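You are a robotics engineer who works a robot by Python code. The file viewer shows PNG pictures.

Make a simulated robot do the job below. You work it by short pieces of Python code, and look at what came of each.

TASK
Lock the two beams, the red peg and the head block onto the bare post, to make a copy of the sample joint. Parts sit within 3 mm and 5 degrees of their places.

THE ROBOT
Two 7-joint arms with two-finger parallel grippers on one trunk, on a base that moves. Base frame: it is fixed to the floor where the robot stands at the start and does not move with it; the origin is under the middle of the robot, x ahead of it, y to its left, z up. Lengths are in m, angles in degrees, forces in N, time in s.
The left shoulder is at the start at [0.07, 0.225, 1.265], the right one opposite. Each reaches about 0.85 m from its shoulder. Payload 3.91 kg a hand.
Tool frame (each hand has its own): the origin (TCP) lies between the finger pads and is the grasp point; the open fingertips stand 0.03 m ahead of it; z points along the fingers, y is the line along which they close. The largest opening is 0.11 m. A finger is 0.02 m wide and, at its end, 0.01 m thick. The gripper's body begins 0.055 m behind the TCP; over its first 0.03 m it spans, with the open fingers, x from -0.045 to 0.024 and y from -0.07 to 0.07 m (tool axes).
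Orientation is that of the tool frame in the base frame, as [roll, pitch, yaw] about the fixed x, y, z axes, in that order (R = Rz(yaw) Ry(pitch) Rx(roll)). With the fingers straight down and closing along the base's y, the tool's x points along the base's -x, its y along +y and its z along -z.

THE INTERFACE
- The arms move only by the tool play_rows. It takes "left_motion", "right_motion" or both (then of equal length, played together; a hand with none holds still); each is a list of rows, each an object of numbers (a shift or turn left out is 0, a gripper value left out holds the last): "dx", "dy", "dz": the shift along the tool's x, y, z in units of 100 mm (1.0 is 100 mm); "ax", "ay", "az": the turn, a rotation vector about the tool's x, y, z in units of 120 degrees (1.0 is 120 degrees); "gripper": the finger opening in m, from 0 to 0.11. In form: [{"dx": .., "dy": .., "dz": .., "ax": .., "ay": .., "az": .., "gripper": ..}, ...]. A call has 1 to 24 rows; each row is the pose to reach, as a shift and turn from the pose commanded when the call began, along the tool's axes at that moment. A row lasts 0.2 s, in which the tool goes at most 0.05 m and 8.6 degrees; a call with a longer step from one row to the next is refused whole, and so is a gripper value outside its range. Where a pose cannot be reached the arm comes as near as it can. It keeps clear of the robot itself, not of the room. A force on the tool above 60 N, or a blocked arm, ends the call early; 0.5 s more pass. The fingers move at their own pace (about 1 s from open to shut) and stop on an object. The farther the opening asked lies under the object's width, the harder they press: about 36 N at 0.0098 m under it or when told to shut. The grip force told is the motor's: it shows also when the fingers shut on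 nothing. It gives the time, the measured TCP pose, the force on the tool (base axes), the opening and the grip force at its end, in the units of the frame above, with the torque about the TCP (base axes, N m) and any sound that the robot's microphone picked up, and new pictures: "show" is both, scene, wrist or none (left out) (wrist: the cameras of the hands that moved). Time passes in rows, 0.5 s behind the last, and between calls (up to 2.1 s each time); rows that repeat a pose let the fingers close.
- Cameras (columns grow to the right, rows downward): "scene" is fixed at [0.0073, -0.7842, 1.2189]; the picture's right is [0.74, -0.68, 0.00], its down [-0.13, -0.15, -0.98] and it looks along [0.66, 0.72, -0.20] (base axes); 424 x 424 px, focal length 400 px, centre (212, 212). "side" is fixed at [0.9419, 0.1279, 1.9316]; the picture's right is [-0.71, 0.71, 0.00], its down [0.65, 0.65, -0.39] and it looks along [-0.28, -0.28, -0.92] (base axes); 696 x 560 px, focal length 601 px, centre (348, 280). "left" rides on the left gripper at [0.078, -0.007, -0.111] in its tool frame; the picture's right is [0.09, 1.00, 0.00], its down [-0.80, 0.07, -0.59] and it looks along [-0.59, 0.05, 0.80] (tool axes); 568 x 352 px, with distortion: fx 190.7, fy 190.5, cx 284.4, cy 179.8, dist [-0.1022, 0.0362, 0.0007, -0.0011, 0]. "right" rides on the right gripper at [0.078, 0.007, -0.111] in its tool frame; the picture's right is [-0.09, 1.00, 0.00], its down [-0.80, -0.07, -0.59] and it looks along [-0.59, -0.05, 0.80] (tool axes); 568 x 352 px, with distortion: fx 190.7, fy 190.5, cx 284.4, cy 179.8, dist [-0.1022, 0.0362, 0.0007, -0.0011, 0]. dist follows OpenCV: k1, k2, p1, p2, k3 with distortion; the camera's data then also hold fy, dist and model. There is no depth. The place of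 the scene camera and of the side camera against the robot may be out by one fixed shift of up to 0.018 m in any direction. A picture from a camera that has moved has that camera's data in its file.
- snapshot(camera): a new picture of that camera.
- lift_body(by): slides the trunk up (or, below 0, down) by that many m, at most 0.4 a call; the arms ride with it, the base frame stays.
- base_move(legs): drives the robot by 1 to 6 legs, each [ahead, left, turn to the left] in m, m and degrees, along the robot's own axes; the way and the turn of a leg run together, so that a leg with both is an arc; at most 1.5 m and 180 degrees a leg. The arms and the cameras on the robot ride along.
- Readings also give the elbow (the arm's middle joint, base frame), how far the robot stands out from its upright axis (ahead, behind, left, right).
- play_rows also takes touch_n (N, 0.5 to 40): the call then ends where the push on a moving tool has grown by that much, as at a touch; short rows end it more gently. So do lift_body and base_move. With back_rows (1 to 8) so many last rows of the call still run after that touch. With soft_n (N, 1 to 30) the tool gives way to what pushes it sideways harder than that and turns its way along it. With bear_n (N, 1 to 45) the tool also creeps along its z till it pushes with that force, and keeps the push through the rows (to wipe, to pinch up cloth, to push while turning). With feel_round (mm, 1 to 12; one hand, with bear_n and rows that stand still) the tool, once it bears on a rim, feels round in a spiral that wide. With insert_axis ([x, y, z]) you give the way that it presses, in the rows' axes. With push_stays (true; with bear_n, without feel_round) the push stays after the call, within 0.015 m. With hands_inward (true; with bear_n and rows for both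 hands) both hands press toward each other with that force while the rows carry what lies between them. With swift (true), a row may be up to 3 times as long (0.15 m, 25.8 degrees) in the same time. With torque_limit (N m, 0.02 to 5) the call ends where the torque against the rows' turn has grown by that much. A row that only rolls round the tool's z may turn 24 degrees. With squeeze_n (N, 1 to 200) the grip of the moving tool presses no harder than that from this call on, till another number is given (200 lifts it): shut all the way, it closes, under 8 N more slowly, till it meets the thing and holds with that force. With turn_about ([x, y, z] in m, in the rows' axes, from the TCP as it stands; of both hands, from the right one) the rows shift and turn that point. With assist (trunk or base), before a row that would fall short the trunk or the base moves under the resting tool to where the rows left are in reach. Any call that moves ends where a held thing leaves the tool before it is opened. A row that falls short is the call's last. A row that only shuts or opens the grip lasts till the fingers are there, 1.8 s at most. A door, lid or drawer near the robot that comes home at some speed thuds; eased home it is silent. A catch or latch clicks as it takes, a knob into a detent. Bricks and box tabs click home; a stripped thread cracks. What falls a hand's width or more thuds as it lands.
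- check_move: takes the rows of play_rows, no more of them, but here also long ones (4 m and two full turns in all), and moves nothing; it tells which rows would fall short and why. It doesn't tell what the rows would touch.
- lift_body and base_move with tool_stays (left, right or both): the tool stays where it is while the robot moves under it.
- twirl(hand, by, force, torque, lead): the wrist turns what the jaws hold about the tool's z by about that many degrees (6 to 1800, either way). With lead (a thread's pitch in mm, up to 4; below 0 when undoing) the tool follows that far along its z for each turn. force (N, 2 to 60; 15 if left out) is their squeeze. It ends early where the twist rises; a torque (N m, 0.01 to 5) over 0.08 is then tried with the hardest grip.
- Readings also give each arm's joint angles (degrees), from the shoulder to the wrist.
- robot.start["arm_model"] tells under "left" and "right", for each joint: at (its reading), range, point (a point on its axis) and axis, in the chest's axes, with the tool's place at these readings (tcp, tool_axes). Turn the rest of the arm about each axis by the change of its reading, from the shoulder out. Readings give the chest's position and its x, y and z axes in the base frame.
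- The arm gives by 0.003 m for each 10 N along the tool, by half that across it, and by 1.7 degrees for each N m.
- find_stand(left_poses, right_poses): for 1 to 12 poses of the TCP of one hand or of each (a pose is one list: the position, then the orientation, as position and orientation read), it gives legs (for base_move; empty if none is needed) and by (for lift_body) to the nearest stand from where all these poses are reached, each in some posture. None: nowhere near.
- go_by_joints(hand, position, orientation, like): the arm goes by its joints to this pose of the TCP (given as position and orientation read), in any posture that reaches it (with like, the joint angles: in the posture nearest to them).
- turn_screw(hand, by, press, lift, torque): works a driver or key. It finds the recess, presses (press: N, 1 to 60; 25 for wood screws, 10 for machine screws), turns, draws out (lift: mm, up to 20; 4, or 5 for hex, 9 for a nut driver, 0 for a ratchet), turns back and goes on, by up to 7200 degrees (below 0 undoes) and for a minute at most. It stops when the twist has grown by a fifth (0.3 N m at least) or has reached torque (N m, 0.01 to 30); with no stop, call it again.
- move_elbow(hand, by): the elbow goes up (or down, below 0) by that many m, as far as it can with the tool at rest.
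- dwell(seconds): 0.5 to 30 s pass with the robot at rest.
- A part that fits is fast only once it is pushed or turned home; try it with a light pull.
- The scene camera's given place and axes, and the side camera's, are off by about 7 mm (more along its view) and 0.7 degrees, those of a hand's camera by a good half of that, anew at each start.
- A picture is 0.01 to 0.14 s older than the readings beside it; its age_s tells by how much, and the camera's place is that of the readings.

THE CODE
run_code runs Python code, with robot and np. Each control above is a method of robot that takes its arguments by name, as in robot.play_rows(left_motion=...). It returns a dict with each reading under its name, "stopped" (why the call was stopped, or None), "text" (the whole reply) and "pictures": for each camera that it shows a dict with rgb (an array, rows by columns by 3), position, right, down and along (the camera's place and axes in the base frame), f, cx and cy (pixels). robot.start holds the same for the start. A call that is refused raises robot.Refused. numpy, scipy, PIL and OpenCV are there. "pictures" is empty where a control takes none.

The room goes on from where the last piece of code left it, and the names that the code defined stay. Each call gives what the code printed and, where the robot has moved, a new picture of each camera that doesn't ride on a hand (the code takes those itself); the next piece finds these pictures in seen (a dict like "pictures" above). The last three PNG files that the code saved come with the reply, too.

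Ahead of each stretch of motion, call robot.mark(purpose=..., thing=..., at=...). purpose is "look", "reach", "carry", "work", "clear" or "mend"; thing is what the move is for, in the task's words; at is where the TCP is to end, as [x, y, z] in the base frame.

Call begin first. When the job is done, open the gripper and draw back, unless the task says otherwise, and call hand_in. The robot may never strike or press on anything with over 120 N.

Request:
begin()

```text
The code runs in /workdir/runs/start0.
time: 0.0
left_position: [0.3043, 0.0504, 1.2326]
left_orientation: [180.0, -0.1, 180.0]
left_ft_force: [-0.4, -0.1, -0.3]
left_ft_torque: [0.01, -0.01, -0.01]
left_grip_width: 0.1098
left_grasp_force: 0.1
left_joint angles: [141.9, 27.6, -91.6, 122.9, -82.0, 50.6, -171.6]
left_elbow: [0.2396, 0.3469, 1.4808]
right_position: [0.4151, -0.3018, 1.1683]
right_orientation: [180.0, -0.1, -180.0]
right_ft_force: [-0.2, 1.0, -1.5]
right_ft_torque: [0.0, -0.01, -0.01]
right_grip_width: 0.11
right_grasp_force: 0.1
right_joint angles: [-13.5, 136.9, 24.5, 116.8, -69.3, 41.4, 140.8]
right_elbow: [0.1402, -0.4238, 1.4777]
trunk travel left (down, up): [-0.76, 0.18]
robot x, y, heading: [0.0023, -0.0023, 0.2]
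stands out: [0.467, 0.265, 0.405, 0.506]
chest position: [0.0037, -0.001, 1.2639]
chest axes: [[1.0, 0.0, -0.0031], [0.0, 1.0, 0.0009], [0.0031, -0.0009, 1.0]]
at 0 s; pictures: scene, side
```

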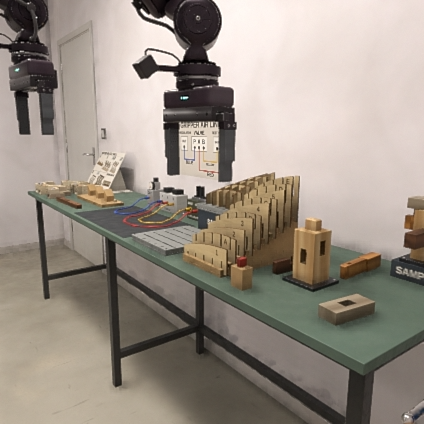

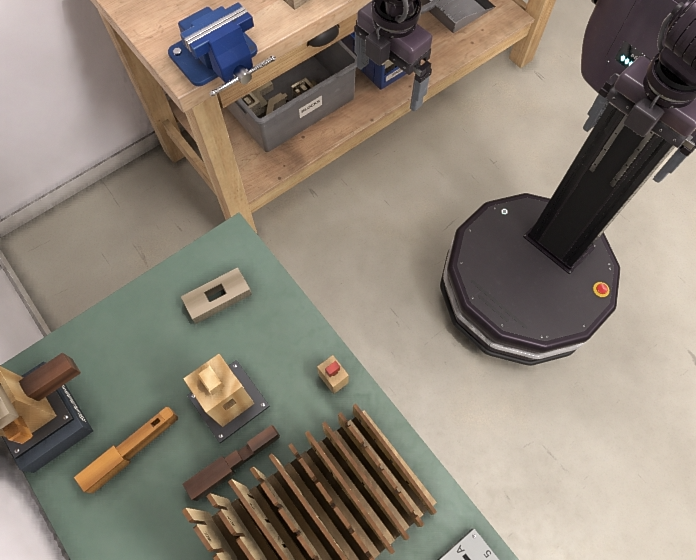

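```python
from PIL import Image
import cv2, json
print(robot.start.keys())
P=robot.start['pictures']
for k,p in P.items():
    print(k,{a:(b if a!='rgb' else b.shape) for a,b in p.items()})
def save(im,name,crop=None,s=1):
    if isinstance(im,dict): im=im['rgb']
    im=np.asarray(im).astype(np.uint8)
    if crop: im=im[crop[1]:crop[3],crop[0]:crop[2]]
    im=cv2.resize(im,None,fx=s,fy=s,interpolation=cv2.INTER_CUBIC)
    Image.fromarray(im).save(name)
save(P['side'],'a.png',(0,240,380,540),3)
save(P['scene'],'b.png',(200,170,424,350),5)
r=robot.snapshot(camera='right')
print(r.keys())
save(r['pictures']['right'],'c.png',None,2)
print(json.dumps(robot.start['arm_model']))
```

```text
dict_keys(['stopped', 'text', 'time', 'left_position', 'left_orientation', 'left_ft_force', 'left_ft_torque', 'left_grip_width', 'left_grasp_force', 'left_joint angles', 'left_elbow', 'right_position', 'right_orientation', 'right_ft_force', 'right_ft_torque', 'right_grip_width', 'right_grasp_force', 'right_joint angles', 'right_elbow', 'trunk travel left (down, up)', 'robot x, y, heading', 'stands out', 'chest position', 'chest axes', 'pictures', 'arm_model'])
scene {'position': array([ 0.0073, -0.7842,  1.2189]), 'right': array([ 0.7368, -0.6762,  0.    ]), 'down': array([-0.1333, -0.1452, -0.9804]), 'along': array([ 0.6629,  0.7223, -0.1971]), 'f': 400.0, 'cx': 212.0, 'cy': 212.0, 'age_s': 0.097, 'rgb': (424, 424, 3)}
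right {'position': array([ 0.3353, -0.2944,  1.2798]), 'right': array([0.0888, 0.996 , 0.001 ]), 'down': array([ 0.8016, -0.072 ,  0.5936]), 'along': array([ 0.5913, -0.0519, -0.8047]), 'f': 190.7, 'cx': 284.4, 'cy': 179.8, 'fy': 190.5, 'dist': array([-0.1022,  0.0362,  0.0007, -0.0011,  0.    ]), 'model': 'radial', 'age_s': 0.018, 'rgb': (352, 568, 3)}
left {'position': array([0.2251, 0.0454, 1.3434]), 'right': array([-0.0885,  0.9961,  0.001 ]), 'down': array([0.8013, 0.0707, 0.594 ]), 'along': array([ 0.5916,  0.0533, -0.8044]), 'f': 190.7, 'cx': 284.4, 'cy': 179.8, 'fy': 190.5, 'dist': array([-0.1022,  0.0362,  0.0007, -0.0011,  0.    ]), 'model': 'radial', 'age_s': 0.017, 'rgb': (352, 568, 3)}
side {'position': array([0.9419, 0.1279, 1.9316]), 'right': array([-0.7072,  0.7071,  0.    ]), 'down': array([ 0.6512,  0.6513, -0.3896]), 'along': array([-0.2755, -0.2755, -0.921 ]), 'f': 601.4, 'cx': 348.0, 'cy': 280.0, 'age_s': 0.063, 'rgb': (560, 696, 3)}
dict_keys(['stopped', 'text', 'taken', 'pictures'])
{"left": {"at": [141.9, 27.61, -91.65, 122.92, -82.04, 50.58, -171.59], "range": [[-66.0, 170.0], [-23.0, 147.0], [-147.0, 147.0], [2.0, 144.0], [-84.0, 84.0], [-115.0, 115.0], [-172.0, 172.0]], "point": [[0.0661, 0.1562, 0.0003], [0.0661, 0.2262, 0.0002], [0.1152, 0.2679, 0.0631], [0.2357, 0.3477, 0.2167], [0.2374, 0.0621, 0.2074], [0.2949, 0.0536, 0.1601], [0.2952, 0.0536, 0.1051]], "axis": [[0.0, -1.0, 0.0009], [-0.7888, 0.0006, 0.6147], [-0.5447, -0.4641, -0.6985], [0.7802, 0.0249, -0.625], [-0.6243, 0.0917, -0.7758], [0.1456, 0.9893, -0.0003], [-0.005, 0.0011, 1.0]], "slides": [false, false, false, false, false, false, false], "tcp": [0.2959, 0.0534, -0.0299], "tool_axes": [[-1.0, -0.0006, -0.005], [-0.0006, 1.0, -0.0011], [0.005, -0.0011, -1.0]]}, "right": {"at":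 [-13.51, 136.89, 24.49, 116.77, -69.32, 41.38, 140.83], "range": [[-66.0, 170.0], [-23.0, 147.0], [-147.0, 147.0], [2.0, 144.0], [-84.0, 84.0], [-115.0, 115.0], [-172.0, 172.0]], "point": [[0.0661, -0.1538, 0.0005], [0.0661, -0.2238, 0.0006], [0.0813, -0.2853, 0.0646], [0.1357, -0.4226, 0.2152], [0.3676, -0.2674, 0.1539], [0.4063, -0.2988, 0.0978], [0.4066, -0.2988, 0.0428]], "axis": [[0.0, -1.0, 0.0009], [-0.973, 0.0002, 0.2307], [0.1684, -0.6827, 0.711], [-0.2599, 0.6651, 0.7001], [0.5786, -0.4732, 0.6643], [0.6315, 0.7753, 0.0022], [0.0048, -0.001, -1.0]], "slides": [false, false, false, false, false, false, false], "tcp": [0.4072, -0.299, -0.0922], "tool_axes": [[-1.0, -0.0001, -0.0048], [-0.0001, 1.0, -0.001], [0.0048, -0.001, -1.0]]}}
at 0 s; pictures: a.png, b.png, c.png
```

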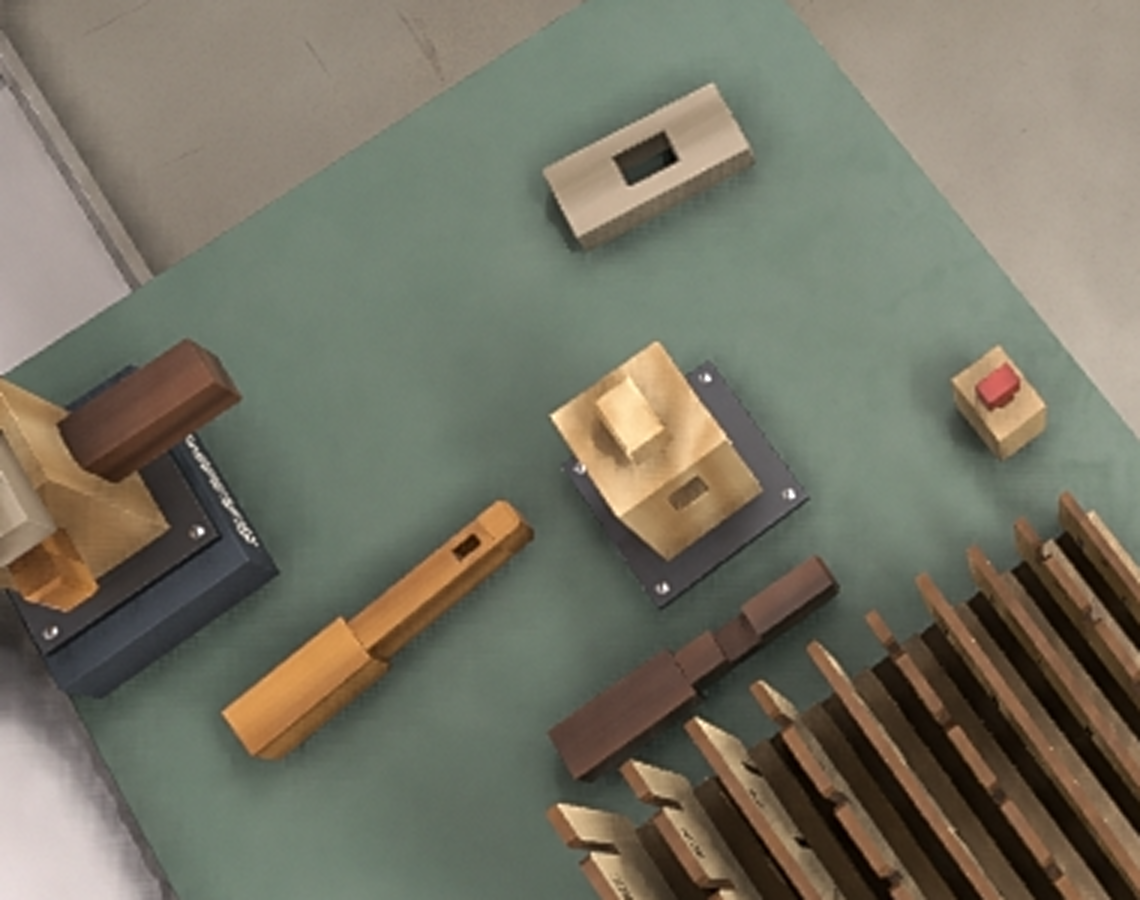

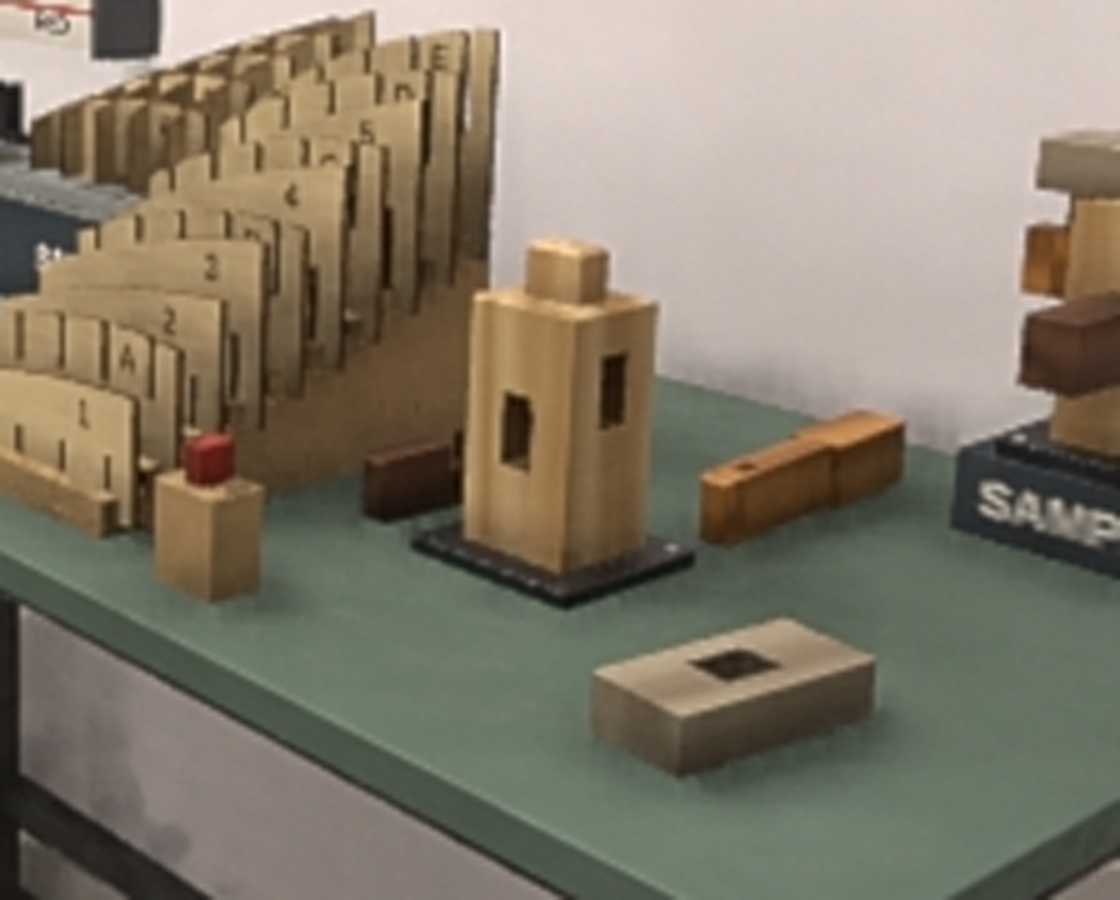

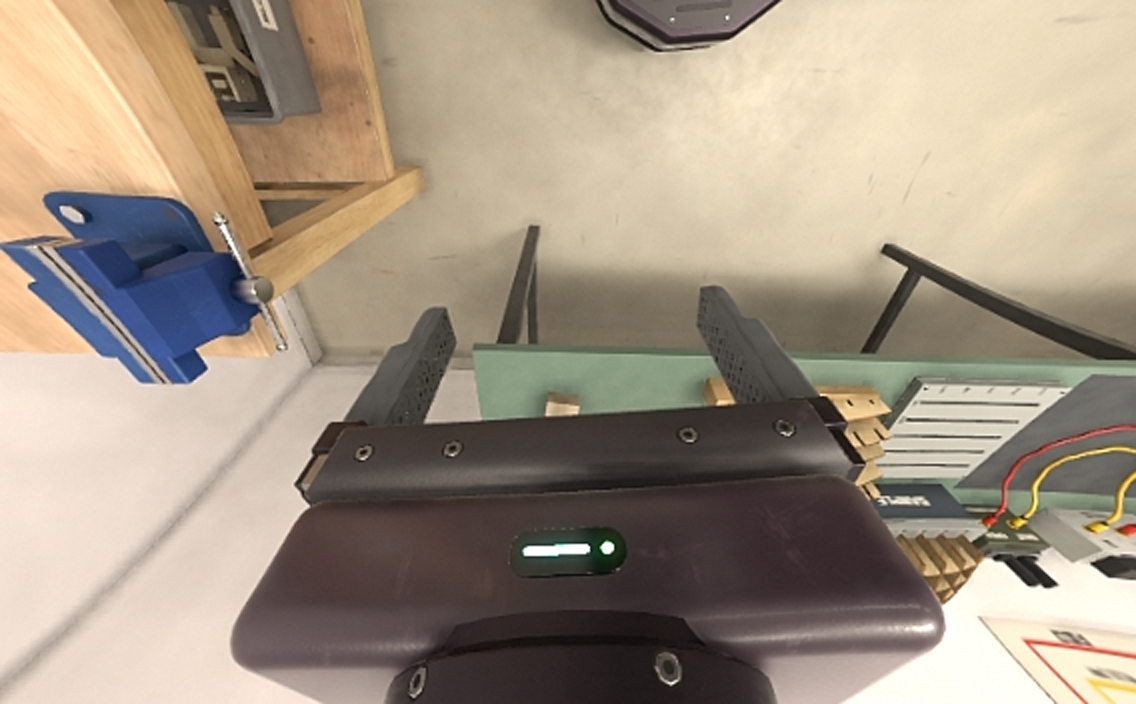

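```python
from scipy.spatial.transform import Rotation as Rot
np.set_printoptions(precision=4,suppress=True,linewidth=150)
def ray(p,u,v):
    if 'dist' in p:
        K=np.array([[p['f'],0,p['cx']],[0,p['fy'],p['cy']],[0,0,1]])
        x,y=cv2.undistortPointsIter(np.array([[[u,v]]],float),K,np.array(p['dist'],float),None,None,(3,100,1e-9))[0,0]
    else:
        x,y=(u-p['cx'])/p['f'],(v-p['cy'])/p['f']
    d=np.array(p['along'])+x*np.array(p['right'])+y*np.array(p['down'])
    return np.array(p['position'],float),d/np.linalg.norm(d)
def proj(p,X):
    X=np.atleast_2d(np.array(X,float))-p['position']
    c=np.stack([X@p['right'],X@p['down'],X@p['along']],1)
    x,y=c[:,0]/c[:,2],c[:,1]/c[:,2]
    if 'dist' in p:
        k1,k2,p1,p2,k3=p['dist'];r2=x*x+y*y;g=1+k1*r2+k2*r2**2+k3*r2**3
        x,y=x*g+2*p1*x*y+p2*(r2+2*x*x),y*g+p1*(r2+2*y*y)+2*p2*x*y
    return np.stack([p['cx']+p['f']*x,p['cy']+p.get('fy',p['f'])*y],1)
def onz(p,u,v,z):
    o,d=ray(p,u,v);return o+d*(z-o[2])/d[2]
def tri(*obs):
    A=np.zeros((3,3));b=np.zeros(3);rs=[ray(*o) for o in obs]
    for o,d in rs:
        M=np.eye(3)-np.outer(d,d);A+=M;b+=M@o
    X=np.linalg.solve(A,b)
    return X,[round(float(np.linalg.norm(np.cross(X-o,d))),4) for o,d in rs]
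S0=P['side'];C0=P['scene']
sd=lambda x,y:(S0,(x+.5)/3-.5,240+(y+.5)/3-.5)
sc=lambda x,y:(C0,200+(x+.5)/5-.5,170+(y+.5)/5-.5)
pts={'post top -x-y':((657,342),(577,318)),'post top +x-y':((551,415),(657,301)),'post top -x+y':((728,437),(474,293)),
'plate -x-y':((708,362),(567,598)),'plate -x+y':((808,494),(415,540)),'plate +x-y':((561,466),(694,549)),
'head -x-y':((712,84),(682,717)),'head -x+y':((750,148),(594,671)),'head +x-y':((544,173),(875,657)),'head +x+y':((580,237),(786,619)),
'holder -x-y':((1000,347),(214,504)),'peg top':((998,383),(210,437)),
'orange end +x-y':((222,714),(905,421)),'orange tip':((503,502),(718,486)),'brown tip-y':((816,557),(383,464))}
for k,(a,b) in pts.items(): print(k,*tri(sd(*a),sc(*b)))
print(tri((S0,239,213),(C0,365,366)))
save(P['side'],'a.png',(0,330,130,490),7)
save(P['scene'],'b.png',(360,180,424,300),9)
save(P['left'],'c.png',None,2)
```

```text
post top -x-y [ 0.8965 -0.2191  0.9582] [0.0028, 0.0028]
post top +x-y [ 0.9635 -0.2272  0.9581] [0.0043, 0.0043]
post top -x+y [ 0.903  -0.15    0.9582] [0.0038, 0.0038]
plate -x-y [ 0.8748 -0.237   0.8138] [0.0039, 0.0039]
plate -x+y [ 0.8856 -0.1298  0.8131] [0.0043, 0.0043]
plate +x-y [ 0.9824 -0.2491  0.817 ] [0.005, 0.005]
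head -x-y [ 0.7506 -0.374   0.8347] [0.0021, 0.0021]
head -x+y [ 0.7632 -0.3218  0.8347] [0.0019, 0.0019]
head +x-y [ 0.8699 -0.4025  0.8361] [0.0022, 0.0022]
head +x+y [ 0.8815 -0.3522  0.8357] [0.0018, 0.0018]
holder -x-y [ 0.7451 -0.1032  0.8612] [0.0032, 0.0032]
peg top [ 0.7656 -0.0818  0.8884] [0.0042, 0.0042]
orange end +x-y [ 1.2079 -0.2626  0.8478] [0.0066, 0.0066]
orange tip [ 1.0181 -0.2446  0.845 ] [0.0079, 0.0079]
brown tip-y [ 0.9077 -0.0902  0.8436] [0.006, 0.006]
(array([ 0.6585, -0.4866,  0.7998]), [0.0004, 0.0004])
at 0 s; pictures: a.png, b.png, c.png
```

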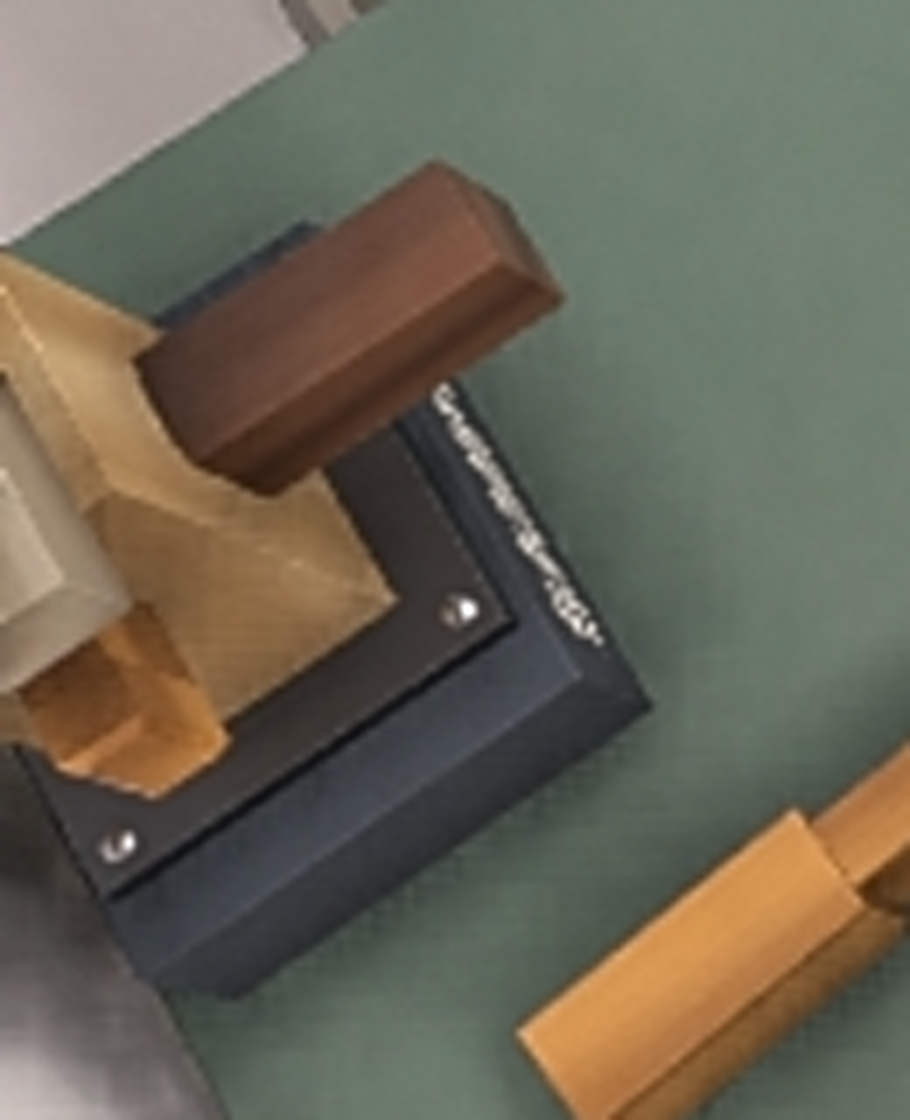

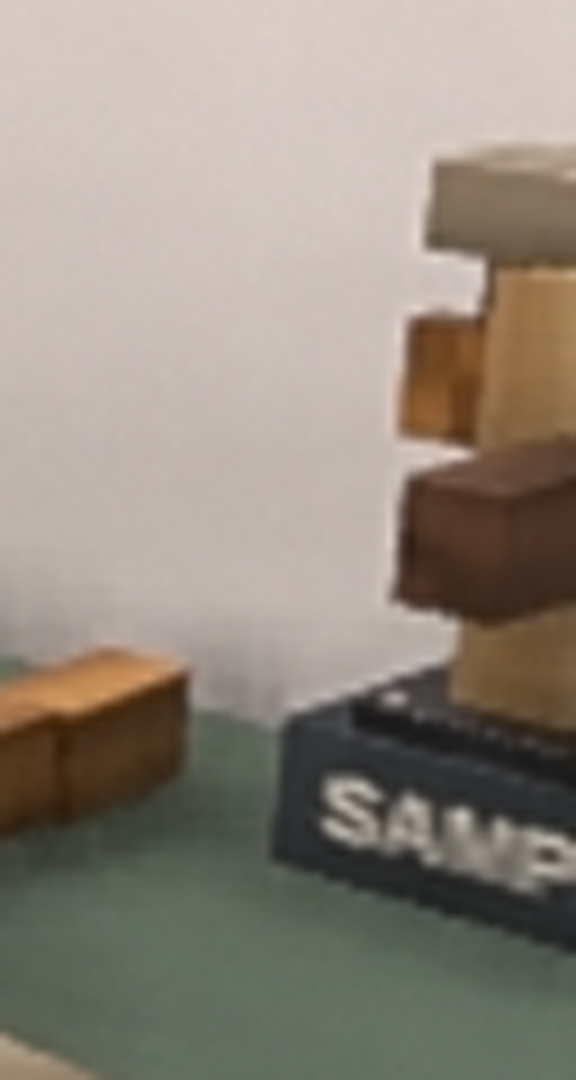

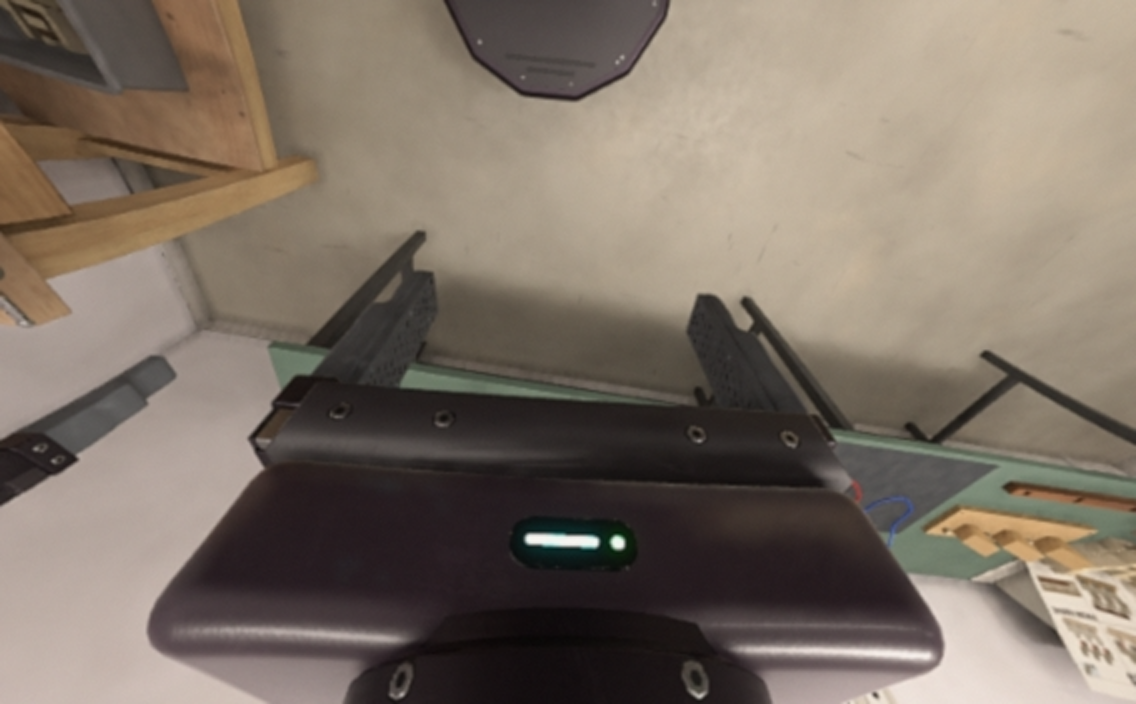

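```python
def snap(cam,n=4):
    ps=[robot.snapshot(camera=cam)['pictures'][cam] for i in range(n)]
    p=dict(ps[-1]);p['rgb']=np.mean([q['rgb'].astype(float) for q in ps],0);p['sd']=np.std([q['rgb'].astype(float) for q in ps],0).mean()
    return p
S0=snap('side',8);C0=snap('scene',8);R0=snap('right',4);L0=snap('left',4)
print(S0['sd'],C0['sd'],R0['sd'])
def save(im,name,crop=None,s=1,gam=1.0,grid=0):
    if isinstance(im,dict): im=im['rgb']
    im=np.asarray(im).astype(np.float32)
    if crop is None: crop=(0,0,im.shape[1],im.shape[0])
    im=im[crop[1]:crop[3],crop[0]:crop[2]]
    im=cv2.resize(im,None,fx=s,fy=s,interpolation=cv2.INTER_CUBIC)
    im=(255*(np.clip(im,0,255)/255)**gam).astype(np.uint8)
    if name: Image.fromarray(im).save(name)
    return im
save(S0,'a.png',(170,400,300,530),8,0.7)
save(S0,'b.png',(170,255,290,445),6,0.9)
save(C0,'c.png',(265,210,345,298),12,0.7)
```

```text
0.7019340273530444 0.7294480739933017 6.999700001114284
at 0 s; pictures: a.png, b.png, c.png
```

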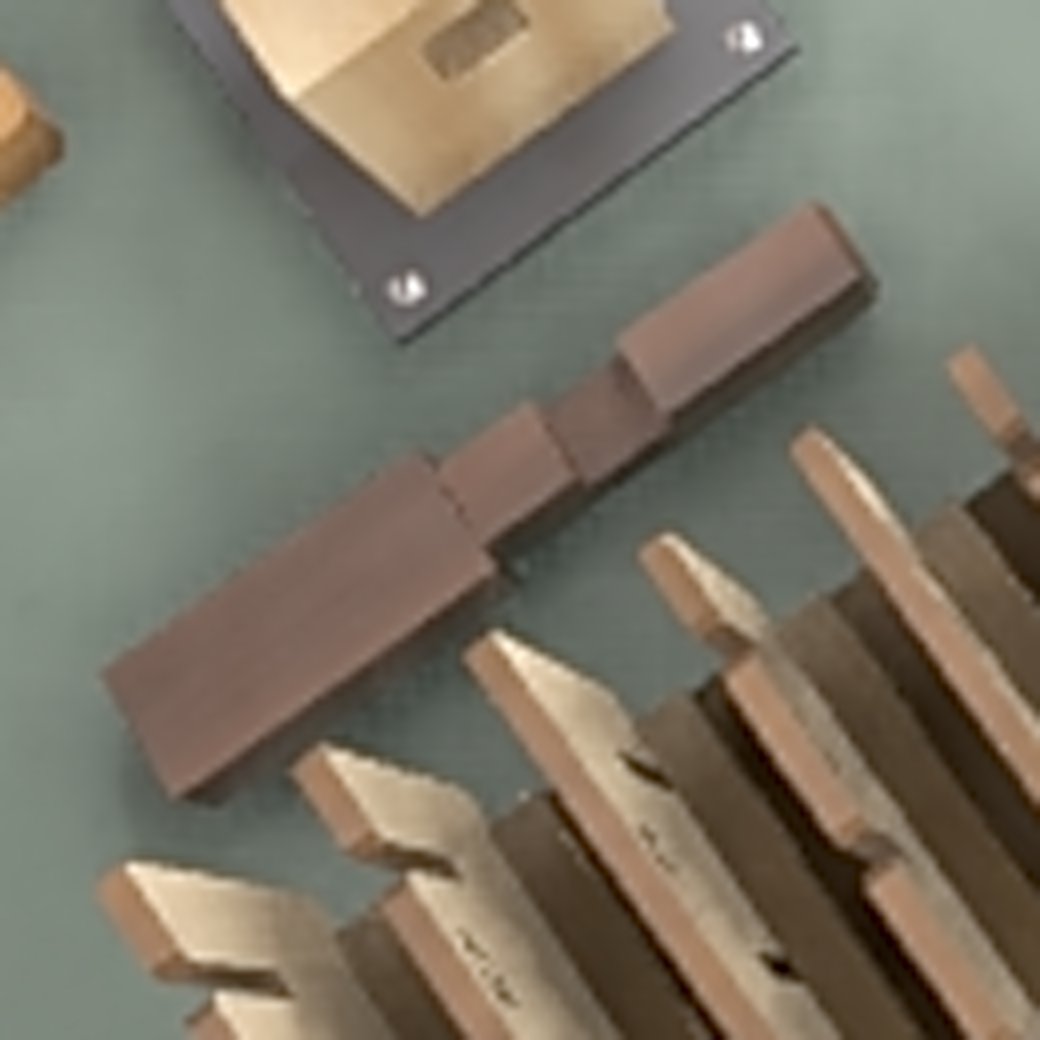

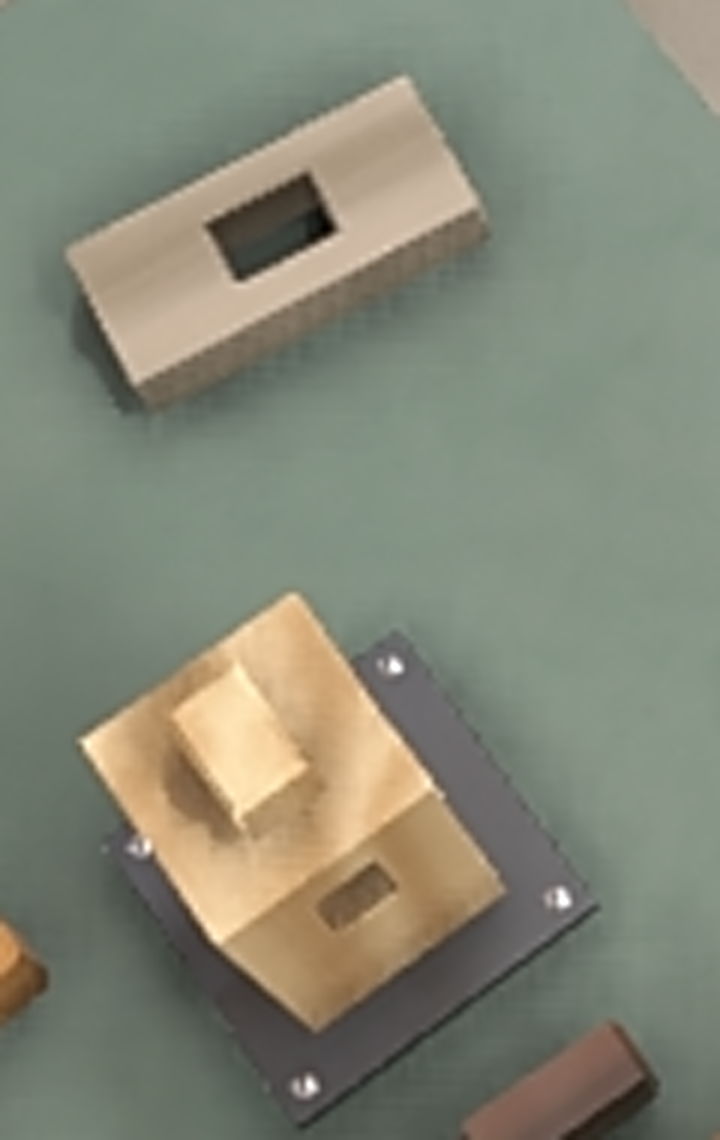

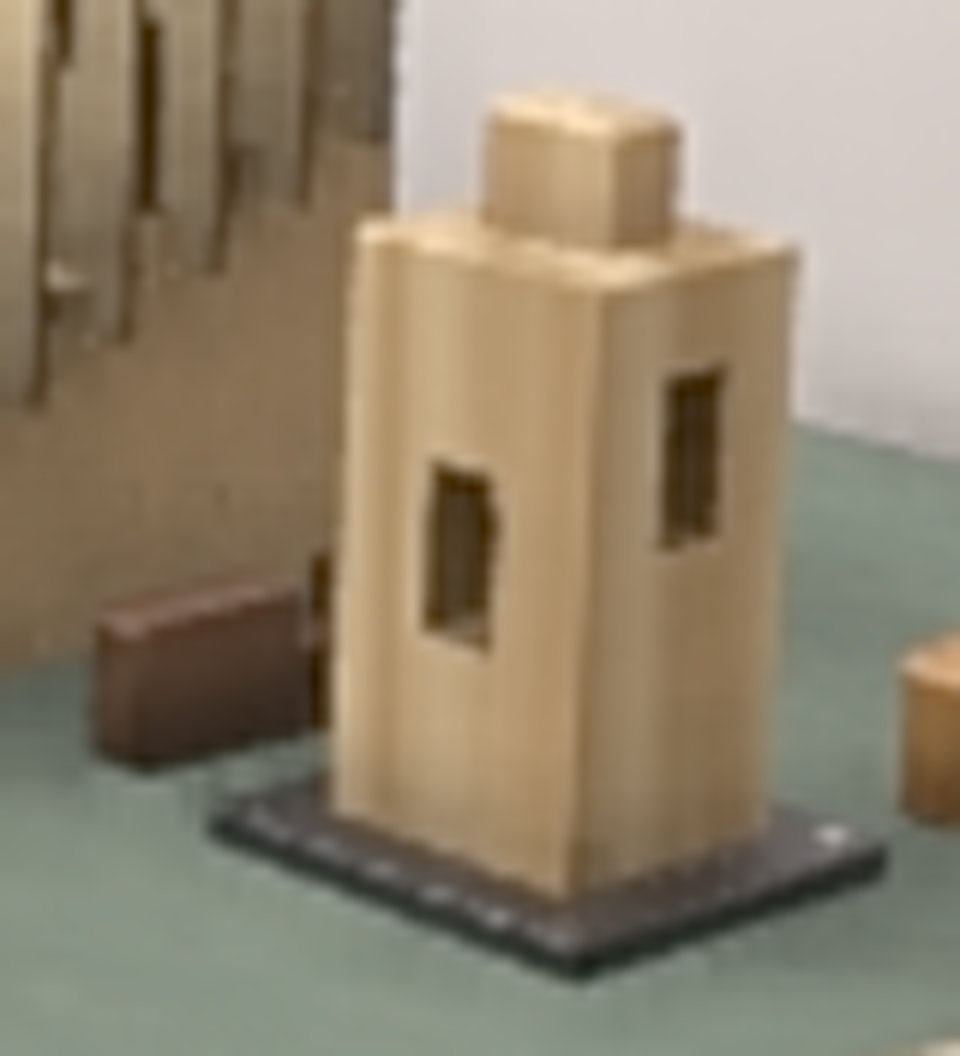

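```python
save(S0,'a.png',(65,395,190,500),8,0.9)
a=save(S0,None,(310,348,355,398),12,0.8);b=save(C0,None,(222,246,262,296),12,0.8)
Image.fromarray(np.hstack([a,b])).save('b.png')
save(C0,'c.png',(310,240,400,335),11,0.8)
print('rack tops')
for a,b in [((555,805),(497,30)),((632,762),(466,32)),((695,717),(424,97)),((762,681),(385,146)),((815,643),(347,166)),((875,612),(307,228)),((922,575),(263,243)),((975,547),(223,298)),((1022,519),(181,348)),((1066,492),(135,397))]:
    print(tri(sd(*a),sc(*b)))
print('table edge',onz(S0,239,213,.8),onz(S0,500,540,.8),onz(S0,0,366,.8))
print('legs', onz(C0,118,386,0),onz(C0,201,353,0),onz(R0,267,113,0),onz(R0,443,124,0))
print('bench leg',onz(S0,250,236,0),onz(R0,210,90,0),'vise',tri((S0,243,76),(R0,127,145)), tri((S0,274,58),(R0,110,110)))
print('bench corner',tri((S0,181,100),(R0,120,177)))
```

```text
rack tops
(array([ 1.0684, -0.0429,  1.0835]), [0.0052, 0.0052])
(array([ 1.036 , -0.0368,  1.083 ]), [0.0003, 0.0003])
(array([ 1.004 , -0.0354,  1.0457]), [0.0043, 0.0043])
(array([ 0.9724, -0.0307,  1.0178]), [0.0039, 0.0039])
(array([ 0.9418, -0.027 ,  1.0085]), [0.0043, 0.0043])
(array([ 0.9099, -0.023 ,  0.974 ]), [0.0037, 0.0037])
(array([ 0.8782, -0.0189,  0.9688]), [0.0056, 0.0056])
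(array([ 0.8466, -0.015 ,  0.9398]), [0.0043, 0.0043])
(array([ 0.8151, -0.0115,  0.9146]), [0.004, 0.004])
(array([ 0.7829, -0.0075,  0.8908]), [0.0046, 0.0046])
table edge [ 0.6584 -0.4861  0.8   ] [0.7625 0.3198 0.8   ] [ 1.2047 -0.5574  0.8   ]
legs [0.8513 0.8148 0.    ] [1.3451 0.7649 0.    ] [ 0.7109 -0.4434  0.    ] [0.8766 0.8139 0.    ]
bench leg [ 0.4919 -0.8209  0.    ] [ 0.5265 -0.7839  0.    ] vise (array([ 0.4719, -0.65  ,  0.9299]), [0.0074, 0.0074]) (array([ 0.3971, -0.6344,  0.9368]), [0.0076, 0.0076])
bench corner (array([ 0.579 , -0.7558,  0.8781]), [0.0083, 0.0083])
at 0 s; pictures: a.png, b.png, c.png
```

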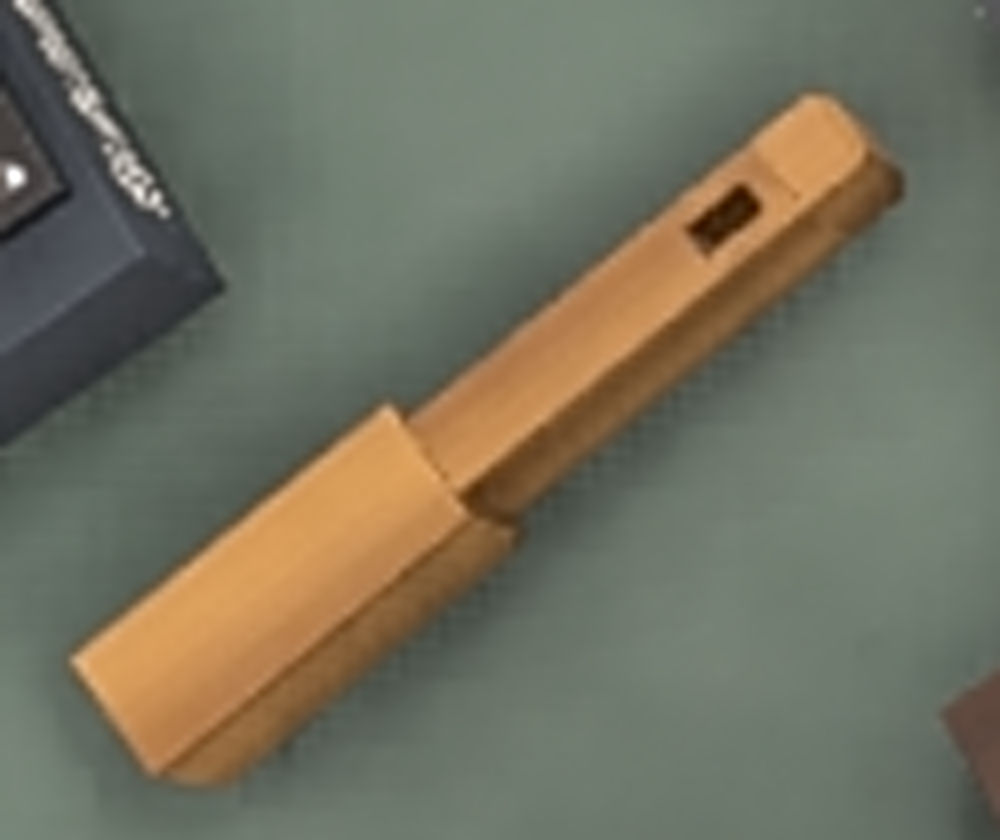

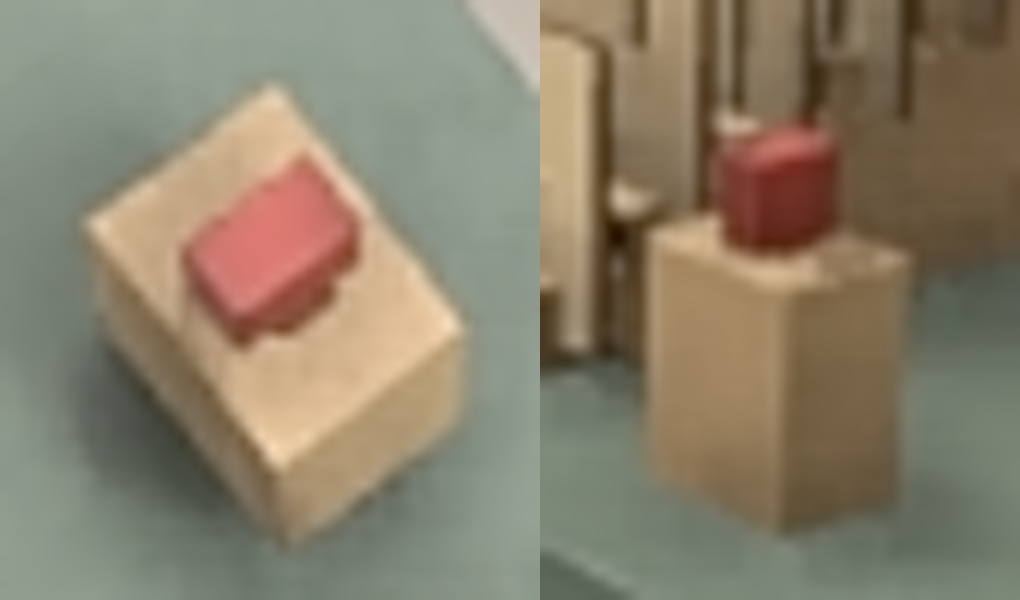

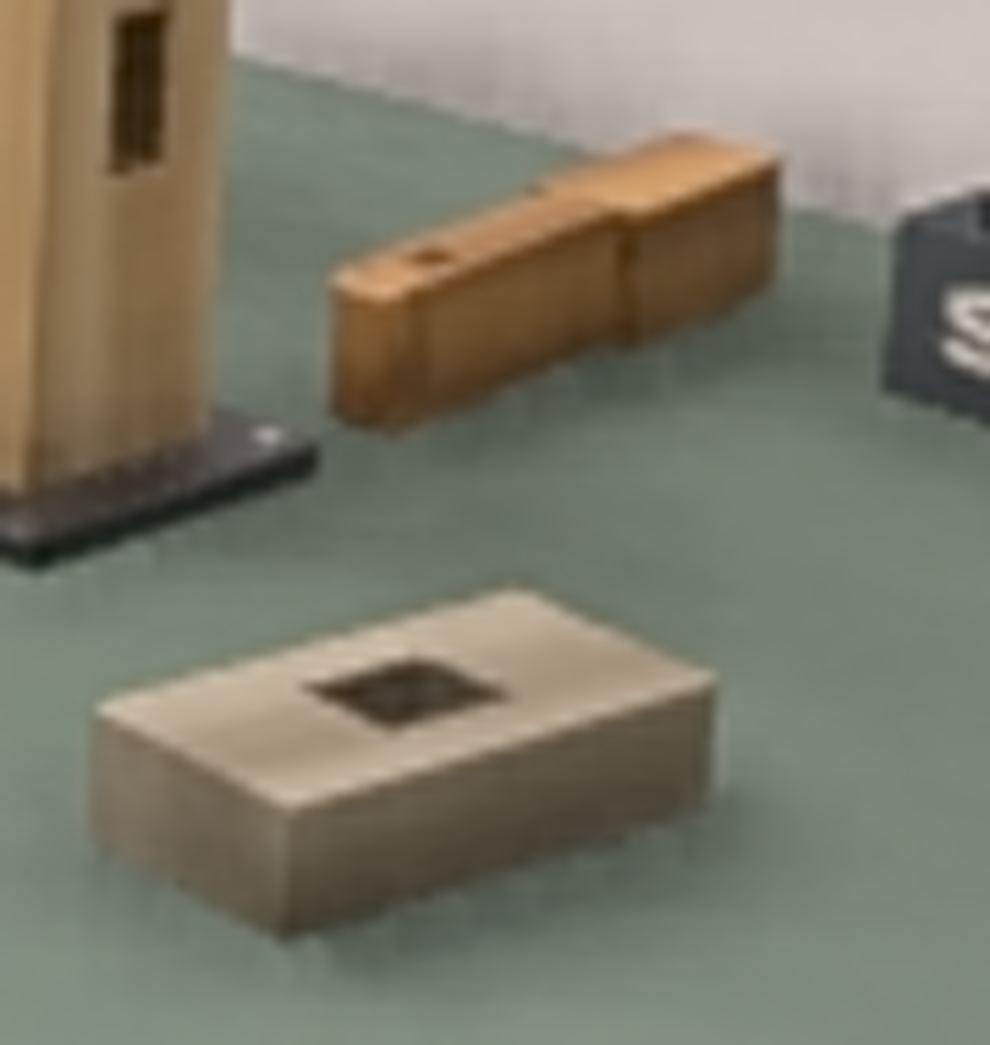

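```python
from scipy.optimize import least_squares
def Rz(a): a=np.radians(a);return np.array([[np.cos(a),-np.sin(a),0],[np.sin(a),np.cos(a),0],[0,0,1]])
def px(crop,s): return lambda x,y:(crop[0]+(x+.5)/s-.5,crop[1]+(y+.5)/s-.5)
# params: name -> [value, prior mean, prior sd]  (mm / deg)
PR={}
def addp(**k):
    for n,(v,s) in k.items(): PR[n]=[v,v,s]
addp(z0=(803,30),px=(933,50),py=(-189,50),pa=(-7,20),ph=(55,5),pt=(8,3),pw=(35,3),pH=(155,10),ta=(11,3),tb=(17,3),th=(28,4),
     mw=(11,2),m1=(55,10),mh=(40,4),m2=(85,10),
     hx=(816,50),hy=(-362,50),ha=(-13,20),hL=(60,5),hW=(26,4),hH=(28,4),hl=(17,3),hw=(12,3),
     bx=(1010,50),by=(-105,50),ba=(168,20),bL=(80,5),bW=(16,3),bH=(40,4),bl=(100,8),bw=(10,2),n1=(24,3),n2=(46,3),nd=(10,3),
     ox=(1125,50),oy=(-240,50),oa=(175,20),ol=(108,8),o1=(70,5),o2=(86,5),ow=(4.5,2),
     kx=(765,50),ky=(-85,50),ka=(-7,20),kL=(18,4),kW=(23,4),kH=(55,8),gL=(12,3),gW=(8,3),gT=(82,10),gB=(62,10))
for c in('S','C'):
    for i in 'xyz': addp(**{c+'t'+i:(0,6),c+'r'+i:(0,0.6)})
for i in 'xyz': addp(**{'F'+i:(0,9)})
def val(): return {n:v[0] for n,v in PR.items()}
def corr(p,q,c):
    p=dict(p)
    if c in 'SC':
        R=Rot.from_rotvec(np.radians([q[c+'r'+i] for i in 'xyz'])).as_matrix()
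        p['position']=p['position']+np.array([q[c+'t'+i]+q['F'+i] for i in 'xyz'])/1000
    for a in('right','down','along'): p[a]=R@p[a]
    return p
def W(q,o,X): return (np.array(X,float)@Rz(q[o+'a']).T+[q[o+'x'],q[o+'y'],q['z0']])/1000
PT=[]
def ob(p,c,f,o,lst):
    for e,uv in lst: PT.append((p,c,o,compile(e,'','eval'),f(*uv),e))
f=px((170,255),6)
ob(S0,'S',f,'p',[('-pw,-pw,pH',(295,592)),('pw,-pw,pH',(80,741)),('pw,pw,pH',(221,945)),('-pw,pw,pH',(437,790)),('pw,pw,pt',(316,1031)),('-pw,pw,pt',(506,892)),('-ph,-ph,pt',(396,631)),('-ph,ph,pt',(597,903)),('ph,ph,pt',(299,1123)),('ph,-ph,pt',(102,838)),
 ('mw,pw,m2+mh',(317,902)),('-mw,pw,m2+mh',(378,858)),('-mw,pw,m2',(398,887)),('mw,pw,m2',(336,932))])
ob(S0,'S',f,'h',[('-hL,-hW,hH',(405,75)),('-hL,hW,hH',(482,205)),('hL,hW,hH',(137,385)),('hL,-hW,hH',(66,252)),('hL,hW,0',(151,411)),('-hL,hW,0',(490,233)),('-hl,-hw,hH',(308,171)),('-hl,hw,hH',(339,230)),('hl,hw,hH',(238,284)),('hl,-hw,hH',(205,224))])
f=px((170,400),8)
ob(S0,'S',f,'b',[('-bL,bW,bH',(101,672)),('-bL,-bW,bH',(173,799)),('0,bW,bH',(418,450)),('0,-bW,bH',(496,570)),('n1,bw,bH',(530,400)),('n1,-bw,bH',(578,480)),('n2,bw,bH',(617,343)),('n2,-bw,bH',(665,416)),('bl,bw,bH',(820,198)),('bl,-bw,bH',(870,272))])
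f=px((65,395),8)
ob(S0,'S',f,'o',[('-bL,bW,bH',(71,660)),('-bL,-bW,bH',(153,775)),('0,bW,bH',(388,403)),('0,-bW,bH',(471,513)),('0,-bW,0',(520,535)),('o1,ow,bH',(686,229)),('o1,-ow,bH',(707,259)),('o2,ow,bH',(745,179)),('o2,-ow,bH',(765,209)),('ol,0,bH',(849,118))])
f=px((310,348),12)
ob(S0,'S',f,'k',[('-kL,-kW,kH',(277,82)),('kL,-kW,kH',(82,222)),('kL,kW,kH',(276,470)),('-kL,kW,kH',(468,325)),('kL,kW,0',(286,549)),('-gL,-gW,gT',(308,153)),('gL,-gW,gT',(181,250)),('gL,gW,gT',(236,322)),('-gL,gW,gT',(362,228))])
f=px((222-45,246),12)
ob(C0,'C',f,'k',[('-kL,-kW,kH',(786,294)),('kL,-kW,kH',(912,256)),('-kL,kW,kH',(650,234)),('-kL,-kW,0',(780,537)),('kL,-kW,0',(902,495)),('-kL,kW,0',(647,474)),('-gL,-gW,gT',(760,168)),('gL,-gW,gT',(840,138)),('-gL,gW,gT',(718,150))])
f=px((265,210),12)
ob(C0,'C',f,'p',[('-pw,-pw,pH',(603,290)),('pw,-pw,pH',(800,247)),('-pw,pw,pH',(357,232)),('-pw,-pw,pt',(573,901)),('pw,-pw,pt',(768,826)),('-pw,pw,pt',(333,812)),('-ph,-ph,0',(578,985)),('-ph,ph,pt',(208,818)),('ph,-ph,pt',(888,846)),
 ('-pw,mw,m1+mh',(430,457)),('-pw,-mw,m1+mh',(498,476)),('-pw,-mw,m1',(492,651)),('-pw,mw,m1',(422,629)),('-mw,-pw,m2+mh',(667,378)),('mw,-pw,m2+mh',(725,366)),('mw,-pw,m2',(718,536)),('-mw,-pw,m2',(661,552)),('-ta,-tb,pH',(610,253)),('ta,-tb,pH',(677,238)),('-ta,tb,pH',(483,225)),('-ta,-tb,pH+th',(615,130))])
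f=px((310,240),11)
ob(C0,'C',f,'h',[('-hL,-hW,hH',(289,812)),('-hL,hW,hH',(94,710)),('hL,hW,hH',(516,588)),('hL,-hW,hH',(718,677)),('-hL,-hW,0',(283,942)),('-hL,hW,0',(90,833)),('hL,-hW,0',(712,800))])
ob(C0,'C',f,'o',[('-bL,bW,bH',(782,156)),('-bL,-bW,bH',(680,131)),('0,bW,bH',(635,216)),('0,bW,0',(630,347)),('-bL,bW,0',(777,280)),('(o1+o2)/2,0,bH',(430,257))])
def solve_pts():
    names=list(PR)
    def res(x):
        q=dict(zip(names,x));r=[];cc={}
        for p,c,o,e,uv,_ in PT:
            if id(p) not in cc: cc[id(p)]=corr(p,q,c)
            r+=list((proj(cc[id(p)],W(q,o,eval(e,{},q)))[0]-uv)/0.35)
        return np.r_[r,[(q[n]-PR[n][1])/PR[n][2] for n in names]]
    s=least_squares(res,[PR[n][0] for n in names],loss='soft_l1',f_scale=2)
    for n,v in zip(names,s.x): PR[n][0]=v
    r=s.fun[:2*len(PT)].reshape(-1,2)*.35
    print('rms',np.sqrt((r**2).mean()),[(PT[i][1],PT[i][2],PT[i][5],r[i].round(1)) for i in range(len(PT)) if np.abs(r[i]).max()>.8])
solve_pts()
print({n:round(v,1) for n,v in val().items()})
q=val()
for a,b in [((555,805),(497,30)),((632,762),(462,68)),((695,717),(424,97)),((762,681),(385,146)),((815,643),(347,166)),((875,612),(307,228)),((922,575),(263,243)),((975,547),(223,298)),((1022,519),(181,348)),((1066,492),(135,397))]:
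    print(tri((corr(S0,q,'S'),*sd(*a)[1:]),(corr(C0,q,'C'),*sc(*b)[1:])))
save(C0,'a.png',(120,0,260,190),6,0.55)
save(S0,'b.png',(335,0,455,125),8,0.55)
save(S0,'c.png',(500,0,696,290),4,0.55)
```

```text
rms 0.23061584674445912 [('C', 'p', 'pw,-pw,pt', array([-0.2,  0.8])), ('C', 'p', '-ph,ph,pt', array([ 0.2, -0.8]))]
{'z0': np.float64(804.4), 'px': np.float64(933.2), 'py': np.float64(-188.9), 'pa': np.float64(-6.0), 'ph': np.float64(54.9), 'pt': np.float64(7.2), 'pw': np.float64(35.0), 'pH': np.float64(149.3), 'ta': np.float64(11.4), 'tb': np.float64(18.2), 'th': np.float64(29.3), 'mw': np.float64(10.2), 'm1': np.float64(60.0), 'mh': np.float64(40.3), 'm2': np.float64(84.8), 'hx': np.float64(816.0), 'hy': np.float64(-363.6), 'ha': np.float64(-13.3), 'hL': np.float64(62.3), 'hW': np.float64(26.8), 'hH': np.float64(27.3), 'hl': np.float64(18.5), 'hw': np.float64(12.1), 'bx': np.float64(1005.5), 'by': np.float64(-95.9), 'ba': np.float64(171.7), 'bL': np.float64(80.2), 'bW': np.float64(15.7), 'bH': np.float64(37.1), 'bl': np.float64(100.6), 'bw': np.float64(10.0), 'n1': np.float64(24.7), 'n2': np.float64(47.0), 'nd': np.float64(10.0), 'ox': np.float64(1130.1), 'oy': np.float64(-242.4), 'oa': np.float64(177.7), 'ol': np.float64(111.8), 'o1': np.float64(70.3), 'o2': np.float64(86.4), 'ow': np.float64(4.3), 'kx': np.float64(762.4), 'ky': np.float64(-83.9), 'ka': np.float64(-6.1), 'kL': np.float64(18.1), 'kW': np.float64(23.9), 'kH': np.float64(57.0), 'gL': np.float64(11.9), 'gW': np.float64(6.9), 'gT': np.float64(79.9), 'gB': np.float64(62.0), 'Stx': np.float64(-0.0), 'Srx': np.float64(0.5), 'Sty': np.float64(-2.9), 'Sry': np.float64(0.5), 'Stz': np.float64(2.8), 'Srz': np.float64(0.9), 'Ctx': np.float64(0.1), 'Crx': np.float64(-0.0), 'Cty': np.float64(2.8), 'Cry': np.float64(0.0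), 'Ctz': np.float64(-2.9), 'Crz': np.float64(-0.3), 'Fx': np.float64(0.1), 'Fy': np.float64(-0.2), 'Fz': np.float64(-0.1)}
(array([ 1.0684, -0.0425,  1.0789]), [0.0001, 0.0001])
(array([ 1.036 , -0.0383,  1.0568]), [0.0017, 0.0017])
(array([ 1.0032, -0.0355,  1.0416]), [0.0009, 0.0009])
(array([ 0.9712, -0.031 ,  1.014 ]), [0.0014, 0.0014])
(array([ 0.9403, -0.0275,  1.0049]), [0.0008, 0.0008])
(array([ 0.908 , -0.0237,  0.9708]), [0.0015, 0.0015])
(array([ 0.8761, -0.0199,  0.9658]), [0.0005, 0.0005])
(array([ 0.8441, -0.0162,  0.9372]), [0.0008, 0.0008])
(array([ 0.8123, -0.0129,  0.9124]), [0.0012, 0.0012])
(array([ 0.7798, -0.0091,  0.889 ]), [0.0006, 0.0006])
at 0 s; pictures: a.png, b.png, c.png
```

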